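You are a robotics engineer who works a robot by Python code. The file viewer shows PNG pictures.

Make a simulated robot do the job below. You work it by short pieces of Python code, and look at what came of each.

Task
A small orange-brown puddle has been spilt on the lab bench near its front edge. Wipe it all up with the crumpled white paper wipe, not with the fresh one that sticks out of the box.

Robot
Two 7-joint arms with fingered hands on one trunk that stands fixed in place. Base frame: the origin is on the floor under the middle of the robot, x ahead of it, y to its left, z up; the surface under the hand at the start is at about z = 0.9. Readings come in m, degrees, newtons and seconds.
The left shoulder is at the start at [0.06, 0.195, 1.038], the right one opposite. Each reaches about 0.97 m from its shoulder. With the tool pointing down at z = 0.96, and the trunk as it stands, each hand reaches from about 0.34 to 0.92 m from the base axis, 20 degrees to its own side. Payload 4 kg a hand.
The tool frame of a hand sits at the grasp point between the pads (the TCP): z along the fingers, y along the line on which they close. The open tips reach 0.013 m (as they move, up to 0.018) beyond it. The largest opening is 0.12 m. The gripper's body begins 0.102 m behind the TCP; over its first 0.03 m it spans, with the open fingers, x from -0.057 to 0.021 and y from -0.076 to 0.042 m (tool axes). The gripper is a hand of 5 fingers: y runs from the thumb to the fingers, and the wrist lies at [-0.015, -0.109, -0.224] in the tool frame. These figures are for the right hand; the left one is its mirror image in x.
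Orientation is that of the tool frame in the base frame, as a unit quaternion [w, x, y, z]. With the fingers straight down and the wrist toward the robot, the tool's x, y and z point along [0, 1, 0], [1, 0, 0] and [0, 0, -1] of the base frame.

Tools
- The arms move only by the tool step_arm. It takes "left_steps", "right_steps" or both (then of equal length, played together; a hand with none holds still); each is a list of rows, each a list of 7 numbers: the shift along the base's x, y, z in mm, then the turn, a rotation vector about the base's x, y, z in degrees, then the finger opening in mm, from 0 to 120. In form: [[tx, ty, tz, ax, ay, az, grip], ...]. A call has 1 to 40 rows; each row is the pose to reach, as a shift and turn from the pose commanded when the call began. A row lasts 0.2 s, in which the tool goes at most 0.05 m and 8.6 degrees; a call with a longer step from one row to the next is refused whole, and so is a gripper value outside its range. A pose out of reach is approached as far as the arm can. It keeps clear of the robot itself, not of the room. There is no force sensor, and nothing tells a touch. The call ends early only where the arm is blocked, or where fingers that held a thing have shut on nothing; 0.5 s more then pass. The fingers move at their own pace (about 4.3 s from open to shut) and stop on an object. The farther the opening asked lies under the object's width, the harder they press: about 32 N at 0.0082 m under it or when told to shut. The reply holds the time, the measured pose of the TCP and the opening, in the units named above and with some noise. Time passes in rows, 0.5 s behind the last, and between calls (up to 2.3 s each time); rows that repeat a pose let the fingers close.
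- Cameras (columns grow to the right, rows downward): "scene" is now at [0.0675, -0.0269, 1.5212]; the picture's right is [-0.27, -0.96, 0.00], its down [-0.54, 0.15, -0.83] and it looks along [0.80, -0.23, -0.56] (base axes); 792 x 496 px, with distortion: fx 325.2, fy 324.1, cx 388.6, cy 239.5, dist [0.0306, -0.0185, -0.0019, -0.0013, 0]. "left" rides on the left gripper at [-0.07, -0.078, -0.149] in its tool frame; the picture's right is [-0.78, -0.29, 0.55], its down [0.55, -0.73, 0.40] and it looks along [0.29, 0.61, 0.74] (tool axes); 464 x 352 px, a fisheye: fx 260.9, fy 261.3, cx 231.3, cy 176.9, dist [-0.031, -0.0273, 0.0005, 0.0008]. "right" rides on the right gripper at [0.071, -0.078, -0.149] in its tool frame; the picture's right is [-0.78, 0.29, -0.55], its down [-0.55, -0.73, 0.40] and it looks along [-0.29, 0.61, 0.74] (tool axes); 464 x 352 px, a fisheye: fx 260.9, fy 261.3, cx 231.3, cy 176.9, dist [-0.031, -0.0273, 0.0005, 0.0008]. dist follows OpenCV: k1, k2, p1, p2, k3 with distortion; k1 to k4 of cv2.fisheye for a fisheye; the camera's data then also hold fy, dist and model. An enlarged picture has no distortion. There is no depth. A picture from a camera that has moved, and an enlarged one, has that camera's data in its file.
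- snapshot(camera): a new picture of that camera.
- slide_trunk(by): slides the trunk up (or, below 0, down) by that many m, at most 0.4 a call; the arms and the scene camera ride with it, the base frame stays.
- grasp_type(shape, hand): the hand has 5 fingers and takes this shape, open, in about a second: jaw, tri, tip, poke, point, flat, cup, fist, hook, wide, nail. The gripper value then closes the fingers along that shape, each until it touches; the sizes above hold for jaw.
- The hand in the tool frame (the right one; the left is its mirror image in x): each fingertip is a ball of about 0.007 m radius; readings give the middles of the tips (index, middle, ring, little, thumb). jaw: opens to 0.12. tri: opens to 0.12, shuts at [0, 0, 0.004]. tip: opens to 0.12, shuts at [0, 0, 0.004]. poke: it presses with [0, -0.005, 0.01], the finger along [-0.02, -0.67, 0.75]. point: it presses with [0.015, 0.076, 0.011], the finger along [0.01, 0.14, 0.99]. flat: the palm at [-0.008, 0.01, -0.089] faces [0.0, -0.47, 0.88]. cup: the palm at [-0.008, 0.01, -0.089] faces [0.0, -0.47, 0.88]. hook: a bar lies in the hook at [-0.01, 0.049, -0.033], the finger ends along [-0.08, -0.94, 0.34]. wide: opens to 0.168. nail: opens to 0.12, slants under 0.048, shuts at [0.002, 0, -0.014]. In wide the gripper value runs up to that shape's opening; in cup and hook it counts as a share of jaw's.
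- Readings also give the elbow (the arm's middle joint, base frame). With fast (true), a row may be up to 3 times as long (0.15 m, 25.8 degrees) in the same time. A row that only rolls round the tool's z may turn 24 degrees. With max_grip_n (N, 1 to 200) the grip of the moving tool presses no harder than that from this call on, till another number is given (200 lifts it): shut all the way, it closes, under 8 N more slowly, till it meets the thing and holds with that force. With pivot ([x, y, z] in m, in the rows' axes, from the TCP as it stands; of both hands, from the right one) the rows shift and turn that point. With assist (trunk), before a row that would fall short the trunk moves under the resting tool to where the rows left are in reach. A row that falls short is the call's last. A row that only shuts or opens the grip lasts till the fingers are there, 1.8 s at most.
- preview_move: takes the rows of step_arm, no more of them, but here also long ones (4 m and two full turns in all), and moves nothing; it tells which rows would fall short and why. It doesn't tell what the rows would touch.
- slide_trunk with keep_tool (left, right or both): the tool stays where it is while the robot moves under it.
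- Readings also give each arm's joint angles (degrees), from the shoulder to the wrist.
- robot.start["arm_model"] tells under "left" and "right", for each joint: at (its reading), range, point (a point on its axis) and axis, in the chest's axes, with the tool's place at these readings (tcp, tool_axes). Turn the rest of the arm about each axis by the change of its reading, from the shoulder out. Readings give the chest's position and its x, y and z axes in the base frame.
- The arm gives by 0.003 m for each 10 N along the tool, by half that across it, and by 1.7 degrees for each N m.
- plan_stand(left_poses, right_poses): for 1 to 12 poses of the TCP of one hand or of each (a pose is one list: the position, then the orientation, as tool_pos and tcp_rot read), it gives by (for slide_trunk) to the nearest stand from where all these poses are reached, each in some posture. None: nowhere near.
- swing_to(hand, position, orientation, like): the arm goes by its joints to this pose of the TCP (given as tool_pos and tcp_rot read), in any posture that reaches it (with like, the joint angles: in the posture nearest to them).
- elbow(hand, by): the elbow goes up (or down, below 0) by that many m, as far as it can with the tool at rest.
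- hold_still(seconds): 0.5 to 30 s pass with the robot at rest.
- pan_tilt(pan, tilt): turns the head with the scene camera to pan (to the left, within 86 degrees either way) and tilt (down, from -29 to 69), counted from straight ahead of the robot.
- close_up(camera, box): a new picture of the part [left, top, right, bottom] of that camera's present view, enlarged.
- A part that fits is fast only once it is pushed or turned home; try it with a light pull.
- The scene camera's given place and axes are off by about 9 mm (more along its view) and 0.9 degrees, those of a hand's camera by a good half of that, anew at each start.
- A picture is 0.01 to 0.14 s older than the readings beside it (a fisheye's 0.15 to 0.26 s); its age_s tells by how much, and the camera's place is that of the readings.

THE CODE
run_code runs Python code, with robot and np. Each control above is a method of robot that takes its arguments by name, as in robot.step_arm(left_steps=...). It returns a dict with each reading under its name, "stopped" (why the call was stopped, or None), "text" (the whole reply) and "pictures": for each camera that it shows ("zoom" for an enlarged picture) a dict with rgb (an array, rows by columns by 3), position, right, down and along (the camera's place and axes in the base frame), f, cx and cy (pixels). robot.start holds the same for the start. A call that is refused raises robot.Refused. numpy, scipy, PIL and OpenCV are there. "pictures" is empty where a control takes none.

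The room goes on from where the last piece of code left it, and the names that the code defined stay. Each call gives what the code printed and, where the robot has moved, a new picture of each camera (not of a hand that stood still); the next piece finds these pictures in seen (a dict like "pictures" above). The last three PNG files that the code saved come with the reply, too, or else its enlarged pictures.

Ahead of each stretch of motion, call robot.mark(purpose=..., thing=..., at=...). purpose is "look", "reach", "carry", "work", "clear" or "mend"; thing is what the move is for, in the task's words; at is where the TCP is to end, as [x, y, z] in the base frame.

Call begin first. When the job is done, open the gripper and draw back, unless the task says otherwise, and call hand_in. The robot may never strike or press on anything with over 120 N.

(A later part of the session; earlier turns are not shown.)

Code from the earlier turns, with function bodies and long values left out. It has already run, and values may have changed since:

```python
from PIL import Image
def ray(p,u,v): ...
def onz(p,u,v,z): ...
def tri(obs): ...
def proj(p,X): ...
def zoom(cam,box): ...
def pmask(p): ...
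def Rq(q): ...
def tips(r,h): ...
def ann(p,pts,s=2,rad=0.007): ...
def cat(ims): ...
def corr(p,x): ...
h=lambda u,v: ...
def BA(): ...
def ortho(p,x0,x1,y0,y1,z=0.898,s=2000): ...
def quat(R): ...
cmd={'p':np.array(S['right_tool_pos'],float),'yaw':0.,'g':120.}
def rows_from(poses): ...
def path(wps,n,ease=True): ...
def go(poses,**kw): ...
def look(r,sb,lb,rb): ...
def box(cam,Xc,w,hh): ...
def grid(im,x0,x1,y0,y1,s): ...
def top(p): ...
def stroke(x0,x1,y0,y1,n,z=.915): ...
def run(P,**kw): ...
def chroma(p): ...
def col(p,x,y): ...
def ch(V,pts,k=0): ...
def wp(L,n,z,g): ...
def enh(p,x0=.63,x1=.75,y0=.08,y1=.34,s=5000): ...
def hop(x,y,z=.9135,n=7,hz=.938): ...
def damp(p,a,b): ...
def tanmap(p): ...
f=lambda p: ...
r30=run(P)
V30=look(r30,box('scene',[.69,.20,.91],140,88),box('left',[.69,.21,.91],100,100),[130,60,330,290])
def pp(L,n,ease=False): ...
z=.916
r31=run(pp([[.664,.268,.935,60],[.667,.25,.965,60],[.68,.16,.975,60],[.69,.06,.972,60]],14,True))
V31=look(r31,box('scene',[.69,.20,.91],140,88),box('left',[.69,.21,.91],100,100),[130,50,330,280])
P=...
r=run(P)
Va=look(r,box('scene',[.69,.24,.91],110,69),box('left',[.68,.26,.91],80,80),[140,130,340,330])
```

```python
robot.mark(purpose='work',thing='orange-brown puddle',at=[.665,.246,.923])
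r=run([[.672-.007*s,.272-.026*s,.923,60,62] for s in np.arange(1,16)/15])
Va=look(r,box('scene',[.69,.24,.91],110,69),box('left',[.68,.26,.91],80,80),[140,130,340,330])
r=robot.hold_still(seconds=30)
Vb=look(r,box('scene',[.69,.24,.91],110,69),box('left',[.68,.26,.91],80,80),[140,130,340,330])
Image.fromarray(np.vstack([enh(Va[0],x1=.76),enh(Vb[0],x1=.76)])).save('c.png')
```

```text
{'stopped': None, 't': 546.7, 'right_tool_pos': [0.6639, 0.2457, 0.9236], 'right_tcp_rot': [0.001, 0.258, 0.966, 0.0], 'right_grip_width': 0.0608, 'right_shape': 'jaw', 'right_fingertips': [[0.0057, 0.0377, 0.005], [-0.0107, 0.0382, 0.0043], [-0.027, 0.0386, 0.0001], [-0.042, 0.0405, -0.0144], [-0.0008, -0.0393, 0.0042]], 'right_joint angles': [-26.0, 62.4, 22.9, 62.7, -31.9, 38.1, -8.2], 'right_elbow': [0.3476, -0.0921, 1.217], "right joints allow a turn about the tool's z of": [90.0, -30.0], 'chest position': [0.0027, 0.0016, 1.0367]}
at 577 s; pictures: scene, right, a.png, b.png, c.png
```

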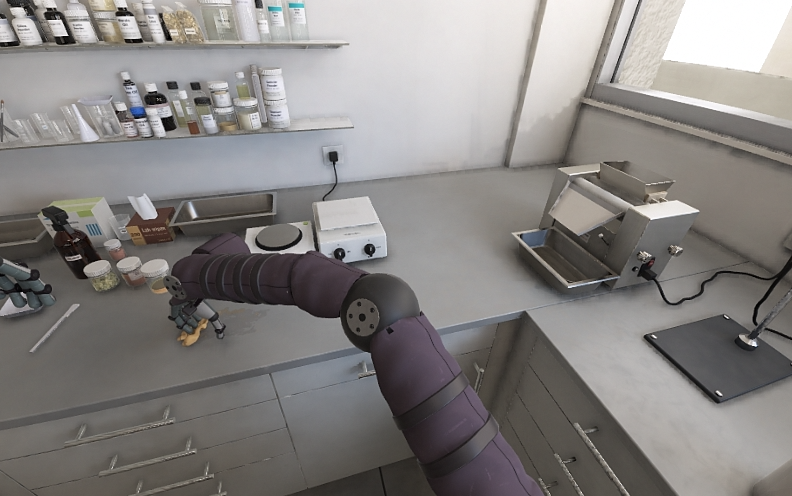

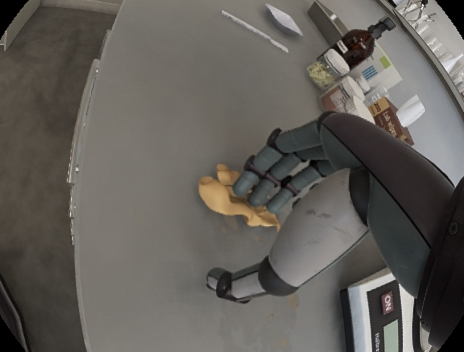

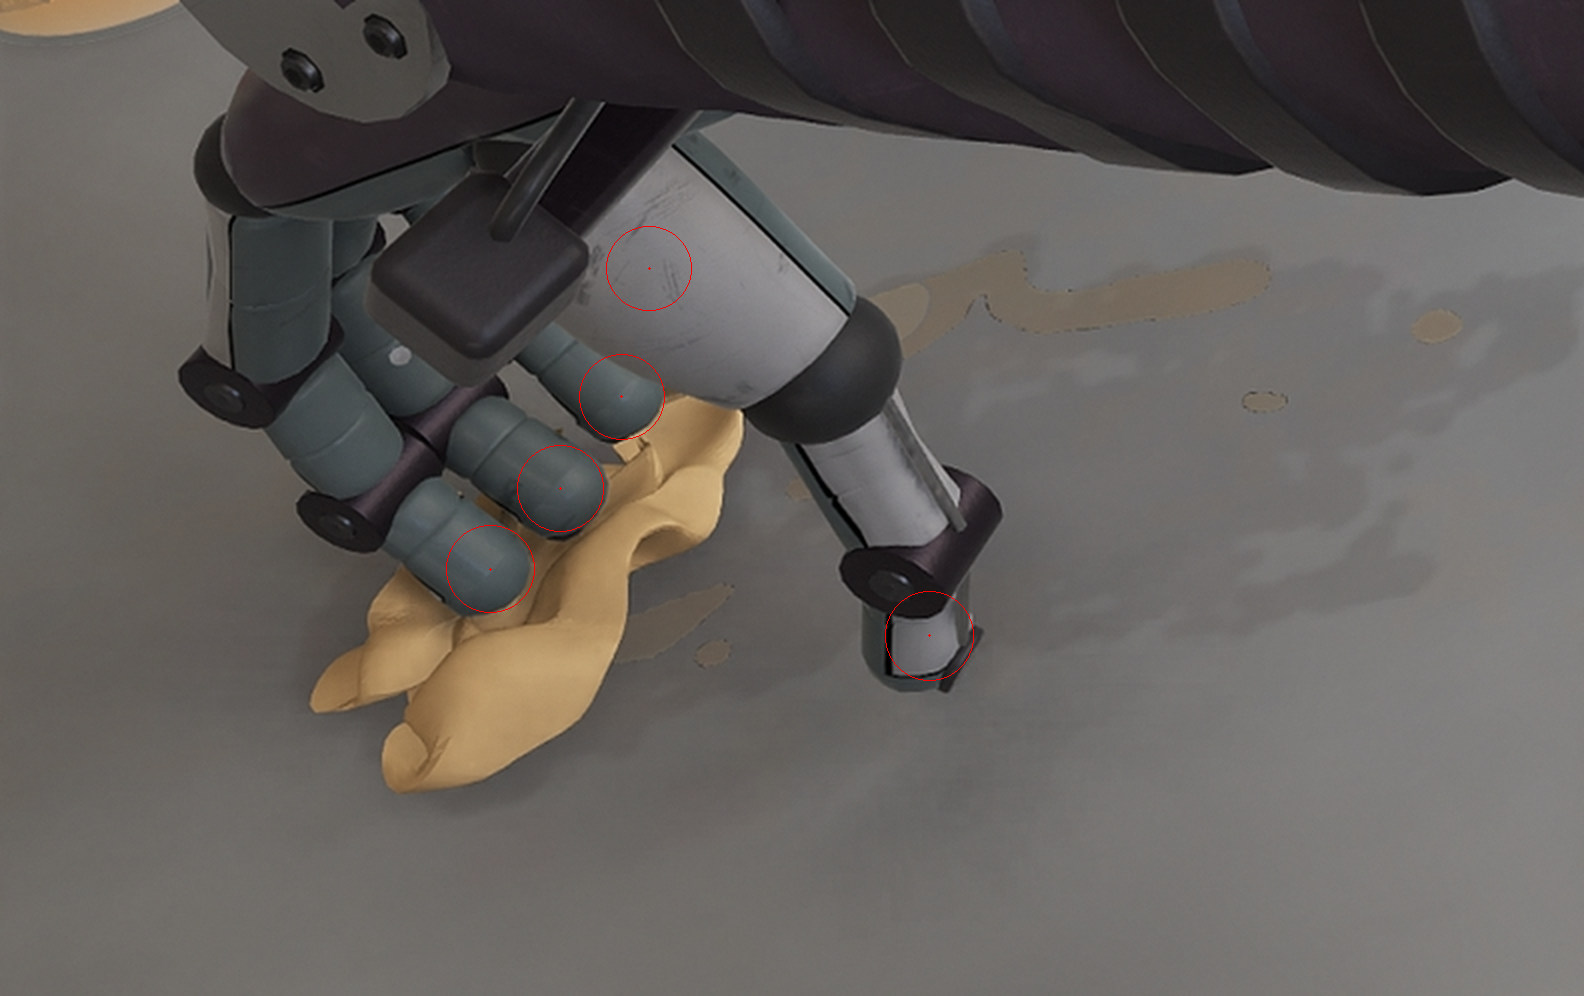

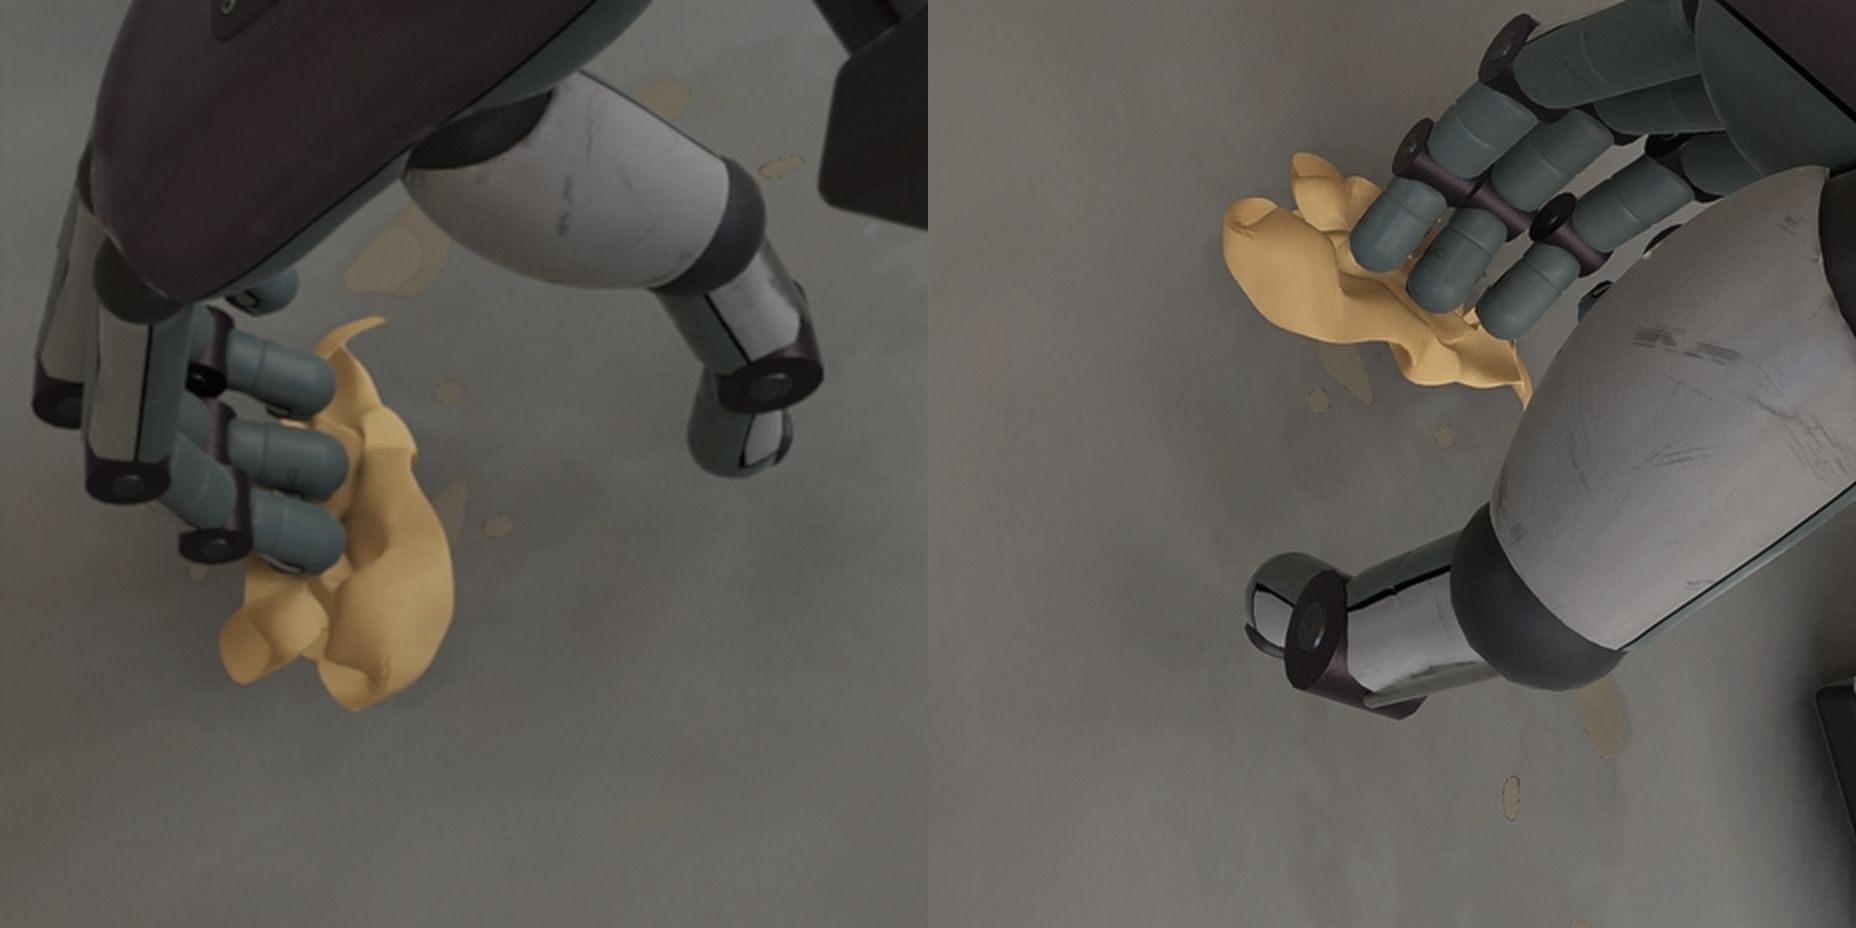

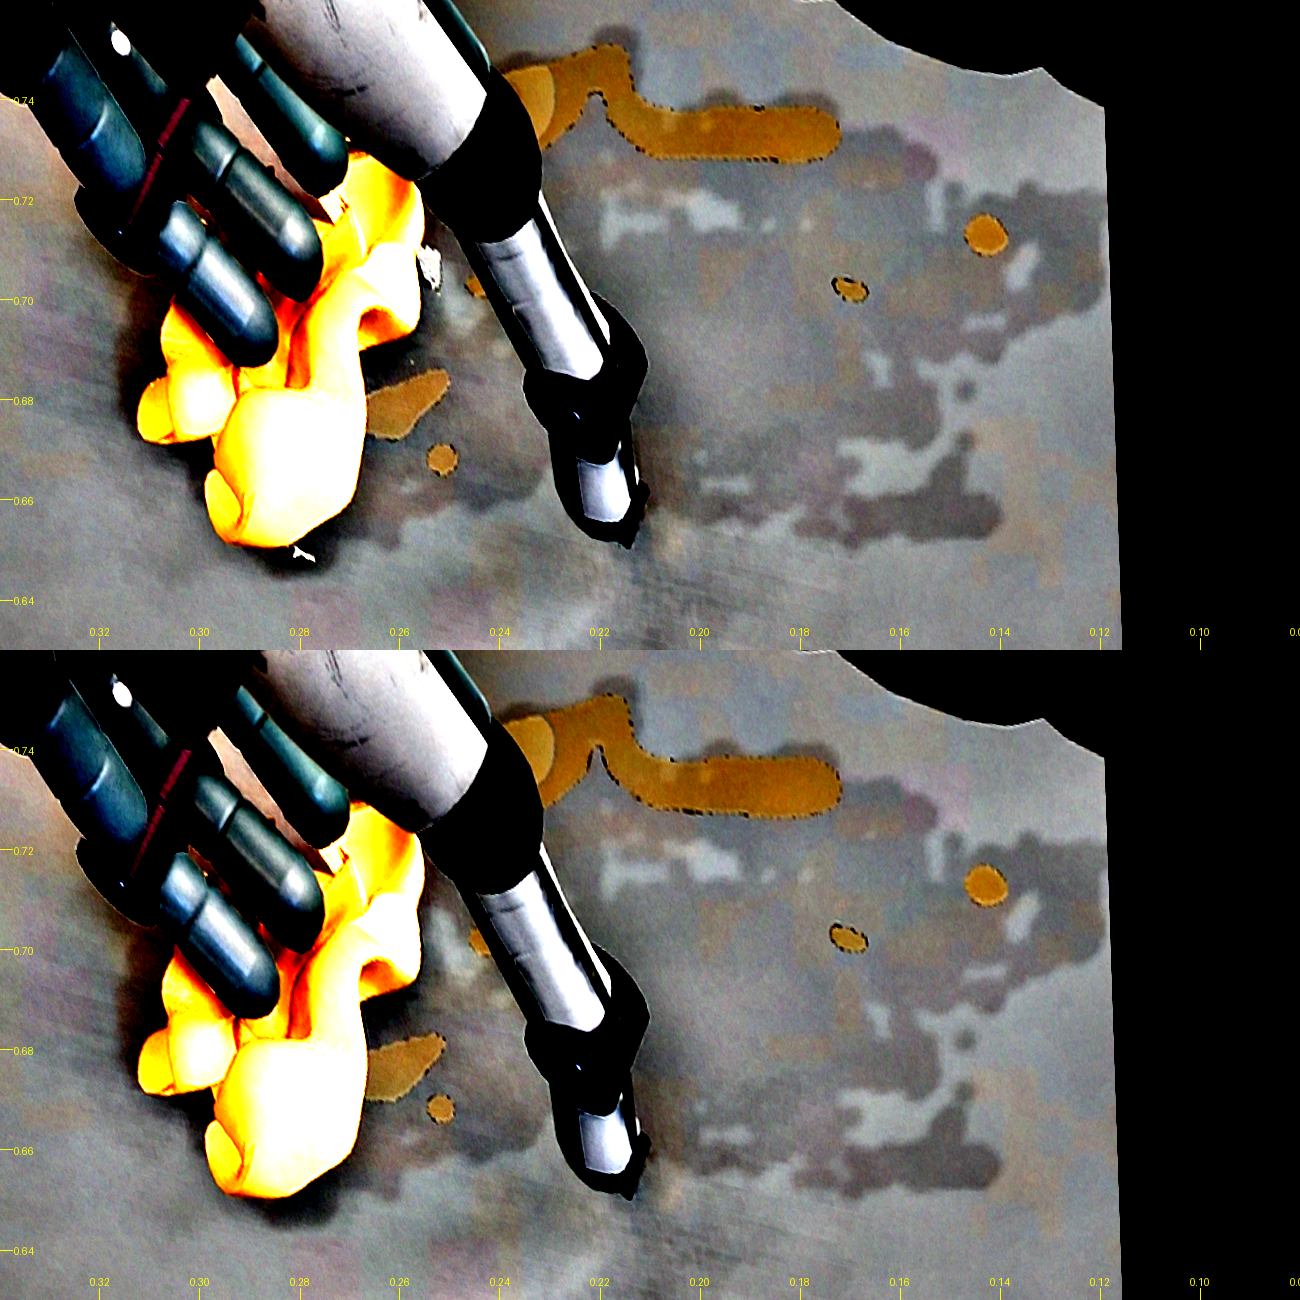

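```python
def pg(L,n,g,ease=True): return [[*q[:4],g] for q in path([[*l,g] for l in L],n,ease)]
robot.mark(purpose='work',thing='orange-brown puddle',at=[.716,.205,.922])
r=run(pg([[.666,.245,.945,60],[.69,.226,.952,60],[.714,.207,.945,60],[.716,.205,.922,60]],10,62))
Va=look(r,box('scene',[.70,.23,.91],120,75),box('left',[.70,.24,.91],90,90),[130,110,350,330])
Image.fromarray(np.vstack([enh(Va[0],x1=.76),enh(Va[1],x1=.76)])).save('c.png')
```

```text
{'stopped': None, 't': 579.3, 'right_tool_pos': [0.7139, 0.2045, 0.9221], 'right_tcp_rot': [0.001, 0.258, 0.966, 0.0], 'right_grip_width': 0.0608, 'right_shape': 'jaw', 'right_fingertips': [[0.0057, 0.0377, 0.005], [-0.0107, 0.0382, 0.0043], [-0.027, 0.0386, 0.0001], [-0.042, 0.0405, -0.0144], [-0.0008, -0.0393, 0.0042]], 'right_joint angles': [-21.2, 67.2, 27.2, 50.9, -31.5, 45.3, -17.0], 'right_elbow': [0.37, -0.1014, 1.1866], "right joints allow a turn about the tool's z of": [90.0, -20.0], 'chest position': [0.0028, 0.0015, 1.0367]}
at 579 s; pictures: scene, right, a.png, b.png, c.png
```

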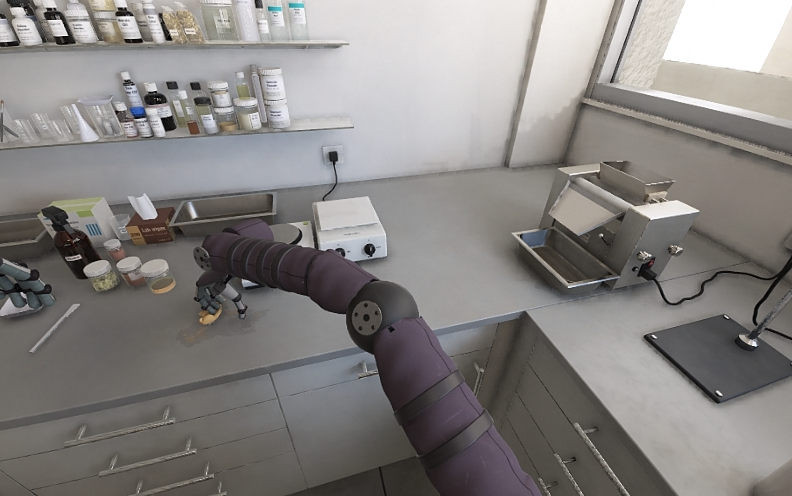

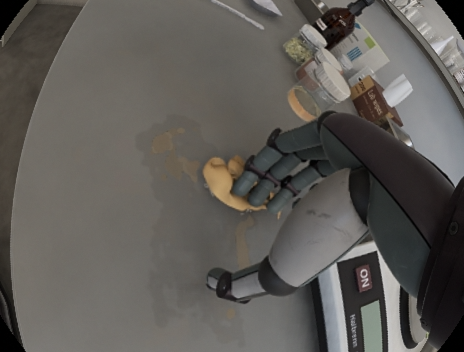

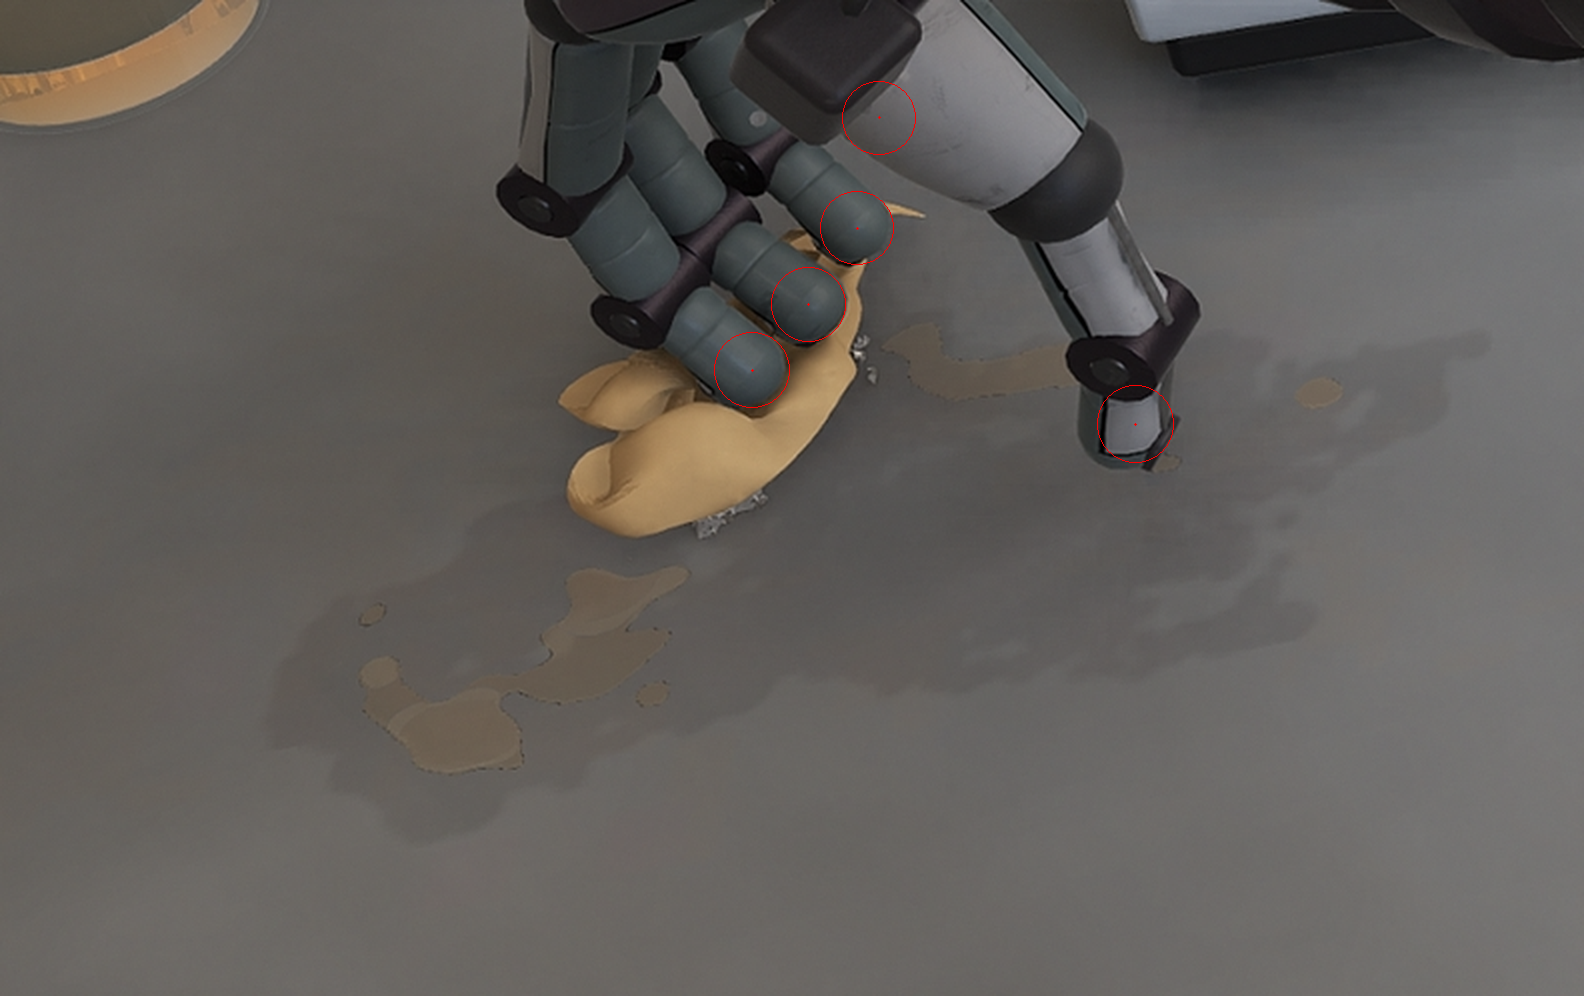

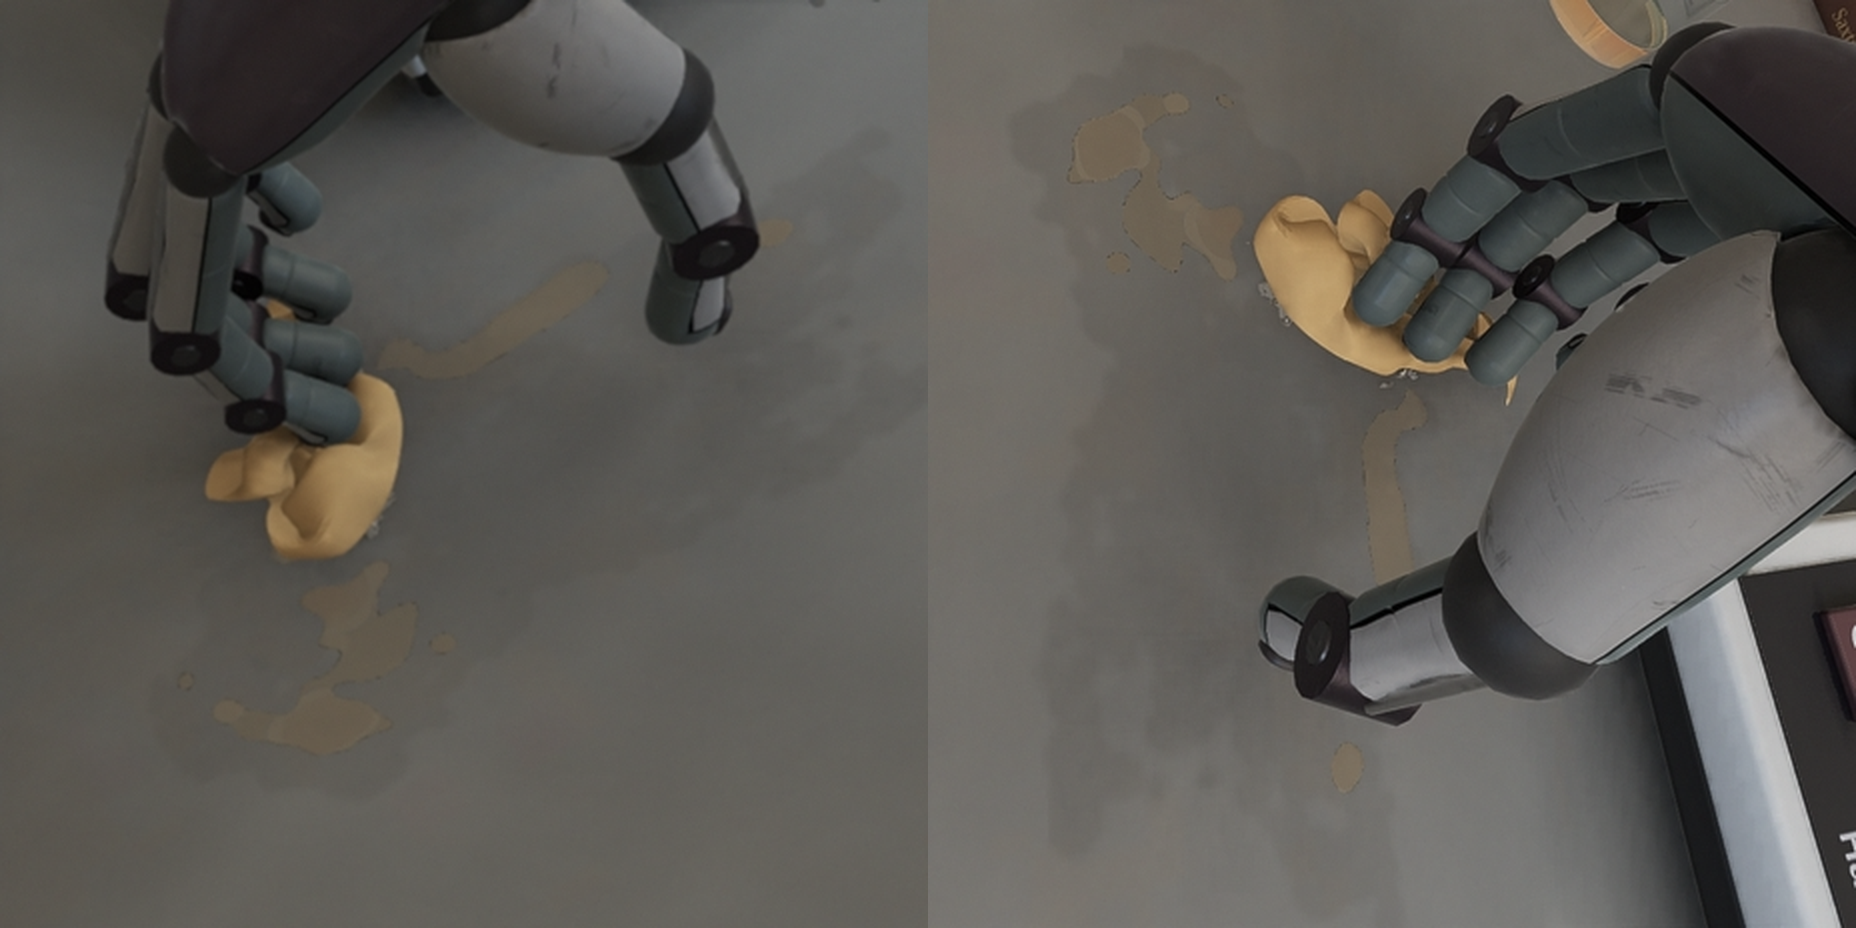

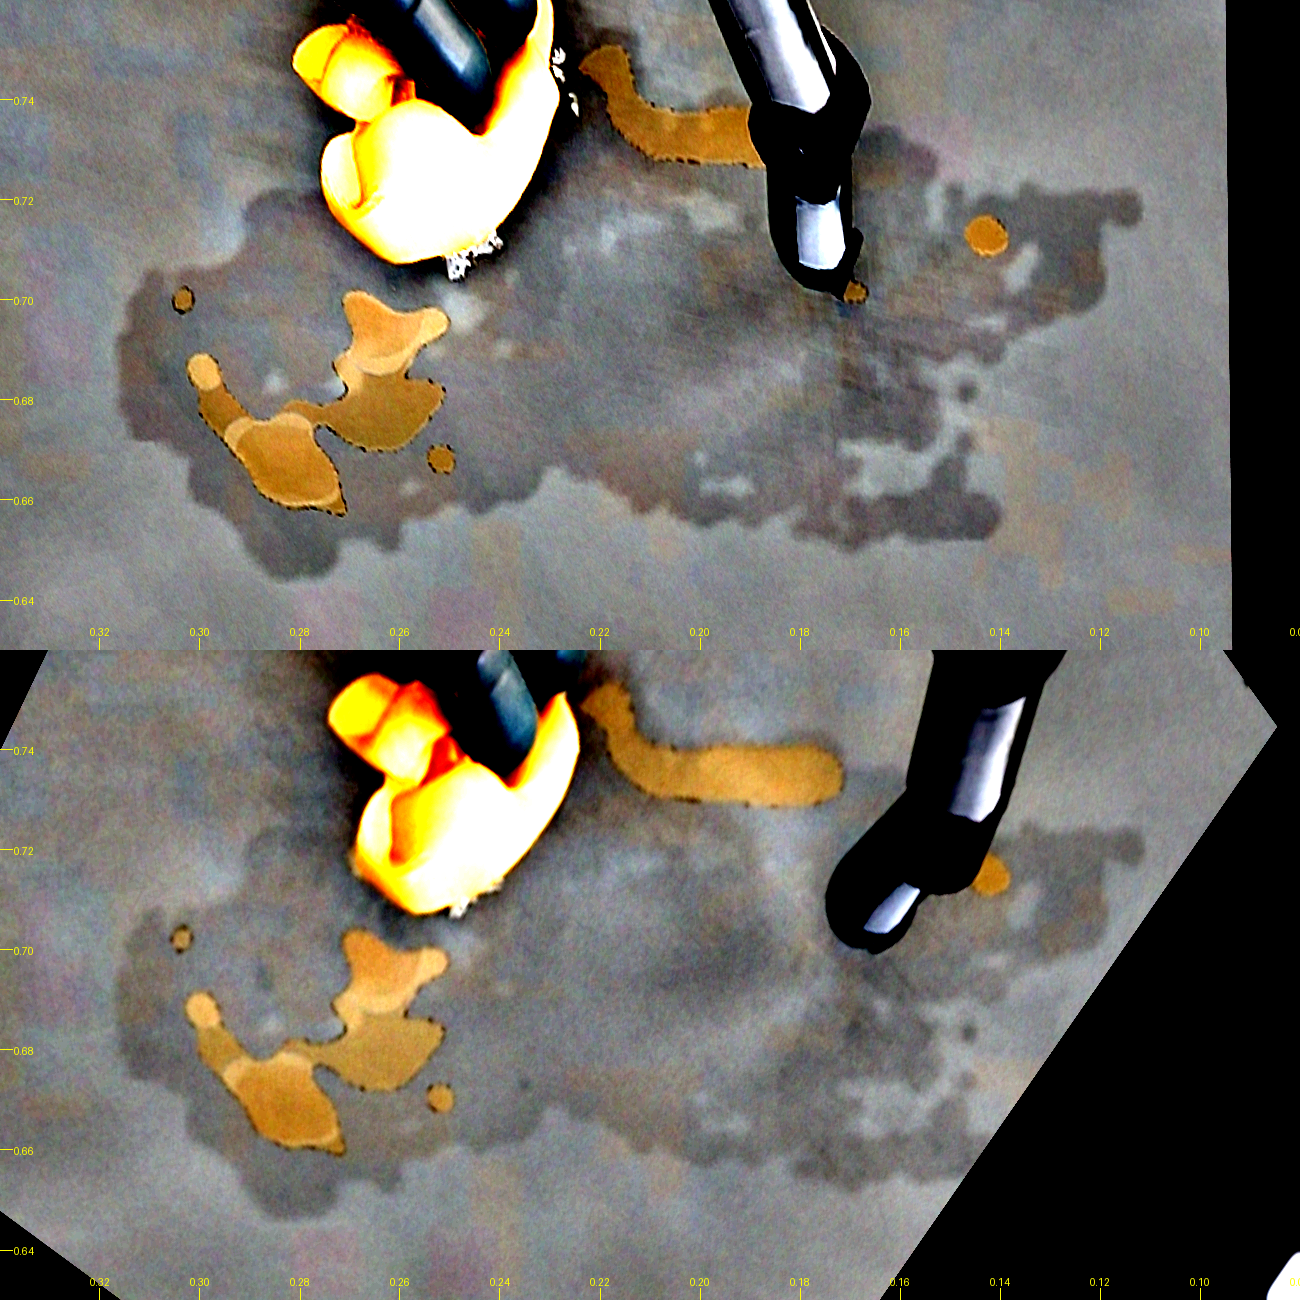

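```python
print(cmd)
r=robot.snapshot(camera='scene')
print(r['text'])
from PIL import Image
Image.fromarray(r['pictures']['scene']['rgb']).save('s.png')
```

```text
{'p': array([0.716, 0.205, 0.922]), 'yaw': 60.0, 'g': 62.0}
taken
at 579 s; pictures: s.png
```

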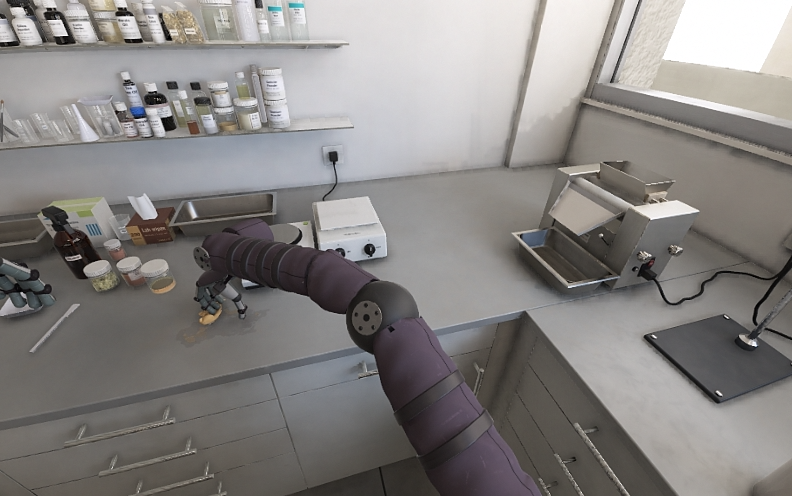

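```python
a=zoom('scene',[160,275,280,365]);b=zoom('left',box('left',[.70,.22,.9],120,90));
c=robot.snapshot(camera='right')['pictures']['right']
Image.fromarray(a['rgb']).save('a.png');Image.fromarray(b['rgb']).save('b.png');Image.fromarray(c['rgb']).resize((928,704)).save('c.png')
```

```text
at 579 s; pictures: a.png, b.png, c.png
```

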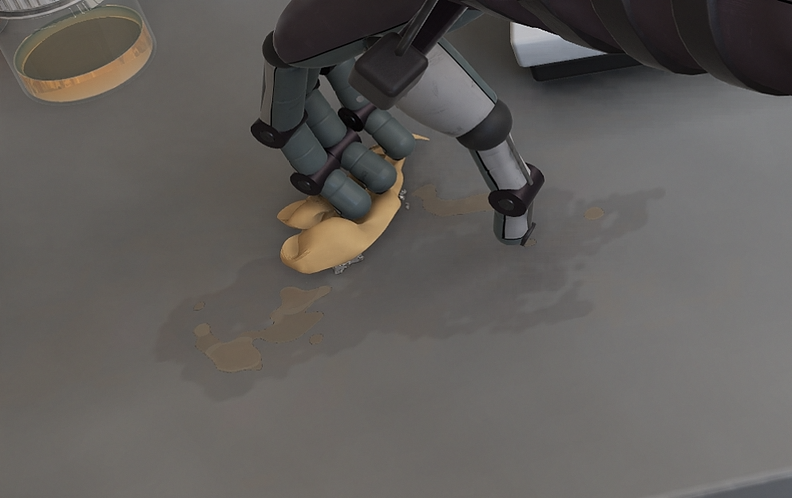

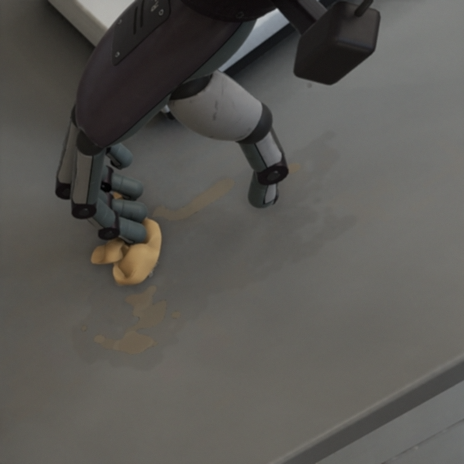

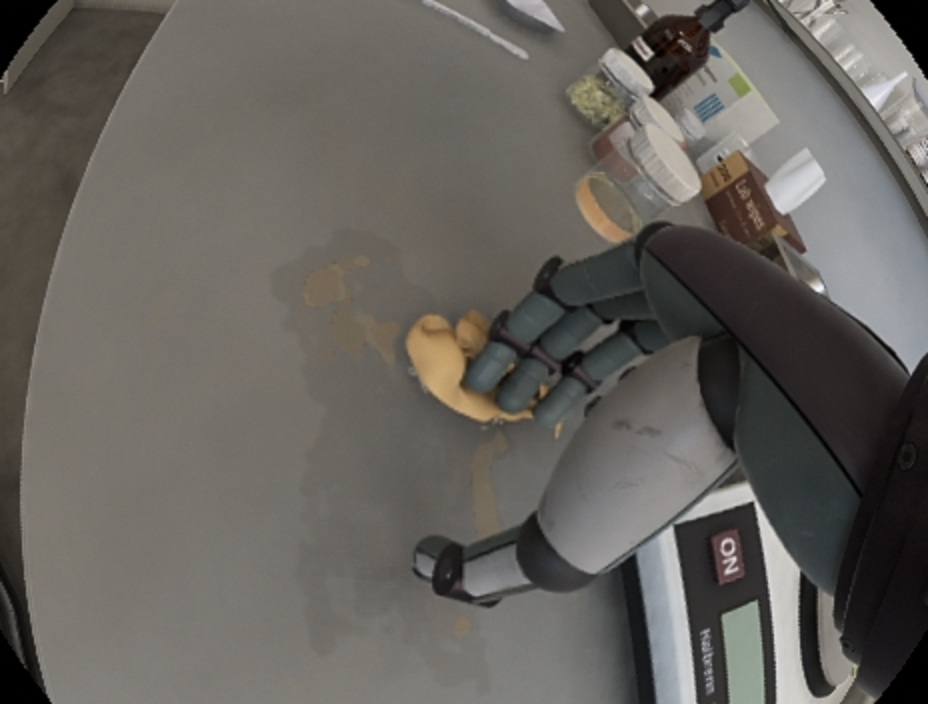

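```python
def ispic(v): return isinstance(v,dict) and 'rgb' in v
for k,v in list(globals().items()):
    if ispic(v): print(k,'pic',v['rgb'].shape,np.round(v['position'],3),round(v['f']))
    elif isinstance(v,(list,tuple)) and len(v) and ispic(v[0]): print(k,'list',len(v),[x['rgb'].shape for x in v if ispic(x)])
    elif isinstance(v,dict) and 'pictures' in v: print(k,'reply',v.get('t'),list(v['pictures']))
import os
print(os.getcwd(),sorted(os.listdir('.'))[:100])
```

```text
S reply 0.0 ['scene', 'right', 'left']
p pic (498, 792, 3) [ 0.071 -0.024  1.522] 3378
z1 reply None ['zoom']
z2 reply None ['zoom']
z3 reply None ['zoom']
Z1 pic (498, 792, 3) [ 0.068 -0.027  1.521] 1295
Z2 pic (464, 464, 3) [ 0.559 -0.12   1.284] 906
Z3 pic (464, 464, 3) [0.408 0.174 1.327] 389
ps pic (498, 792, 3) [ 0.068 -0.027  1.521] 3378
pl pic (464, 464, 3) [0.408 0.174 1.327] 1731
ws pic (498, 792, 3) [ 0.068 -0.027  1.521] 3103
wl pic (464, 464, 3) [0.408 0.174 1.327] 802
R0 pic (352, 464, 3) [ 0.559 -0.12   1.284] 261
L0 pic (352, 464, 3) [0.387 0.295 1.327] 261
S0 pic (496, 792, 3) [ 0.068 -0.027  1.521] 325
br pic (464, 464, 3) [ 0.559 -0.12   1.284] 476
bl pic (464, 464, 3) [0.408 0.174 1.327] 938
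bs pic (498, 792, 3) [ 0.068 -0.027  1.521] 1621
fsr pic (498, 792, 3) [ 0.068 -0.027  1.521] 2153
fsl pic (498, 792, 3) [ 0.068 -0.027  1.521] 1552
fr pic (464, 464, 3) [ 0.559 -0.12   1.284] 462
fl pic (464, 464, 3) [0.408 0.174 1.327] 475
c pic (352, 464, 3) [0.616 0.171 1.07 ] 261
cw list 3 [(498, 792, 3), (464, 464, 3), (464, 464, 3)]
r1 reply 2.9 []
w2 pic (464, 464, 3) [ 0.597 -0.128  1.132] 807
p2 pic (464, 464, 3) [ 0.597 -0.128  1.132] 1575
b2 pic (464, 464, 3) [ 0.597 -0.128  1.132] 1103
f2 pic (498, 792, 3) [ 0.068 -0.027  1.521] 1900
l2 pic (464, 464, 3) [0.408 0.175 1.327] 248
r2 reply 6.8 []
V2 list 3 [(498, 792, 3), (464, 464, 3), (464, 464, 3)]
a pic (498, 792, 3) [ 0.068 -0.025  1.521] 1804
b pic (464, 464, 3) [0.387 0.295 1.327] 764
z_ pic (464, 464, 3) [ 0.596 -0.125  1.073] 597
r3 reply 10.3 []
V3 list 3 [(498, 792, 3), (464, 464, 3), (464, 464, 3)]
r4 reply 15.4 []
V4 list 3 [(498, 792, 3), (464, 464, 3), (464, 464, 3)]
r5 reply 23.0 []
V5 list 3 [(498, 792, 3), (464, 464, 3), (464, 464, 3)]
r6 reply 31.3 []
V6 list 3 [(498, 792, 3), (464, 464, 3), (464, 464, 3)]
r7 reply 39.3 []
V7 list 3 [(498, 792, 3), (464, 464, 3), (464, 464, 3)]
r8 reply 52.0 []
V8 list 3 [(498, 792, 3), (464, 464, 3), (464, 464, 3)]
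V list 3 [(498, 792, 3), (464, 464, 3), (464, 464, 3)]
r9 reply 55.3 []
V9 list 3 [(498, 792, 3), (464, 464, 3), (464, 464, 3)]
r reply None ['scene']
r10 reply 71.9 []
V10 list 3 [(498, 792, 3), (464, 464, 3), (464, 464, 3)]
za pic (464, 464, 3) [0.387 0.295 1.327] 1731
zb pic (464, 464, 3) [0.585 0.16  1.065] 1426
zc pic (464, 464, 3) [0.585 0.16  1.065] 893
r11 reply 79.9 []
V11 list 3 [(498, 792, 3), (464, 464, 3), (464, 464, 3)]
r12 reply 96.7 []
V12 list 3 [(498, 792, 3), (464, 464, 3), (464, 464, 3)]
r13 reply 113.5 []
V13 list 3 [(498, 792, 3), (464, 464, 3), (464, 464, 3)]
r14 reply 138.7 []
V14 list 3 [(498, 792, 3), (464, 464, 3), (464, 464, 3)]
r15 reply 146.0 []
V15 list 3 [(498, 792, 3), (464, 464, 3), (464, 464, 3)]
r16 reply 151.0 []
V16 list 3 [(498, 792, 3), (464, 464, 3), (464, 464, 3)]
r17 reply 159.3 []
V17 list 3 [(498, 792, 3), (464, 464, 3), (464, 464, 3)]
r18 reply 175.5 []
V18 list 3 [(498, 792, 3), (464, 464, 3), (464, 464, 3)]
r19 reply 192.1 []
V19 list 3 [(498, 792, 3), (464, 464, 3), (464, 464, 3)]
r20 reply 208.3 []
V20 list 3 [(498, 792, 3), (464, 464, 3), (464, 464, 3)]
r21 reply 211.9 []
V21 list 3 [(498, 792, 3), (464, 464, 3), (464, 464, 3)]
r22 reply 225.9 []
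V22 list 3 [(498, 792, 3), (464, 464, 3), (464, 464, 3)]
r23 reply 267.7 []
V23 list 3 [(498, 792, 3), (464, 464, 3), (464, 464, 3)]
r24 reply 284.5 []
V24 list 3 [(498, 792, 3), (464, 464, 3), (464, 464, 3)]
r25 reply 301.5 []
V25 list 3 [(498, 792, 3), (464, 464, 3), (464, 464, 3)]
V26a list 3 [(498, 792, 3), (464, 464, 3), (464, 464, 3)]
r26 reply 322.5 []
V26 list 3 [(498, 792, 3), (464, 464, 3), (464, 464, 3)]
r27 reply 339.2 []
V27 list 3 [(498, 792, 3), (464, 464, 3), (464, 464, 3)]
Va list 3 [(498, 792, 3), (464, 464, 3), (464, 464, 3)]
Vb list 3 [(498, 792, 3), (464, 464, 3), (464, 464, 3)]
r28 reply 357.3 []
V28 list 3 [(498, 792, 3), (464, 464, 3), (464, 464, 3)]
r30 reply 470.1 []
V30 list 3 [(498, 792, 3), (464, 464, 3), (464, 464, 3)]
r31 reply 539.2 []
V31 list 3 [(498, 792, 3), (464, 464, 3), (464, 464, 3)]
/workdir/runs/start0 ['.link', '.mark', '.new', '.shown', 'a.png', 'b.png', 'c.png', 'now.json', 'pics', 'printed.txt', 's.png']
at 579 s; pictures: none, as the robot has not moved
```

```python
from PIL import ImageDraw
def sheet(names,idx,w,h,cols):
    rows=(len(names)+cols-1)//cols
    im=Image.new('RGB',(w*cols,h*rows))
    for i,n in enumerate(names):
        q=Image.fromarray(globals()['V%s'%n][idx]['rgb']).resize((w,h))
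        t=globals().get('r%s'%n,{}).get('t')
        ImageDraw.Draw(q).text((4,4),'V%s t=%s'%(n,t),fill=(255,255,0))
        im.paste(q,(w*(i%cols),h*(i//cols)))
    return im
sheet([3,4,5,6,7,8,9,10,11],0,528,332,3).save('a.png')
sheet([12,13,14,15,16,17,18,19,20],0,528,332,3).save('b.png')
sheet([22,23,24,25,26,27,28,30,31],0,528,332,3).save('c.png')
```

```text
at 579 s; pictures: a.png, b.png, c.png
```

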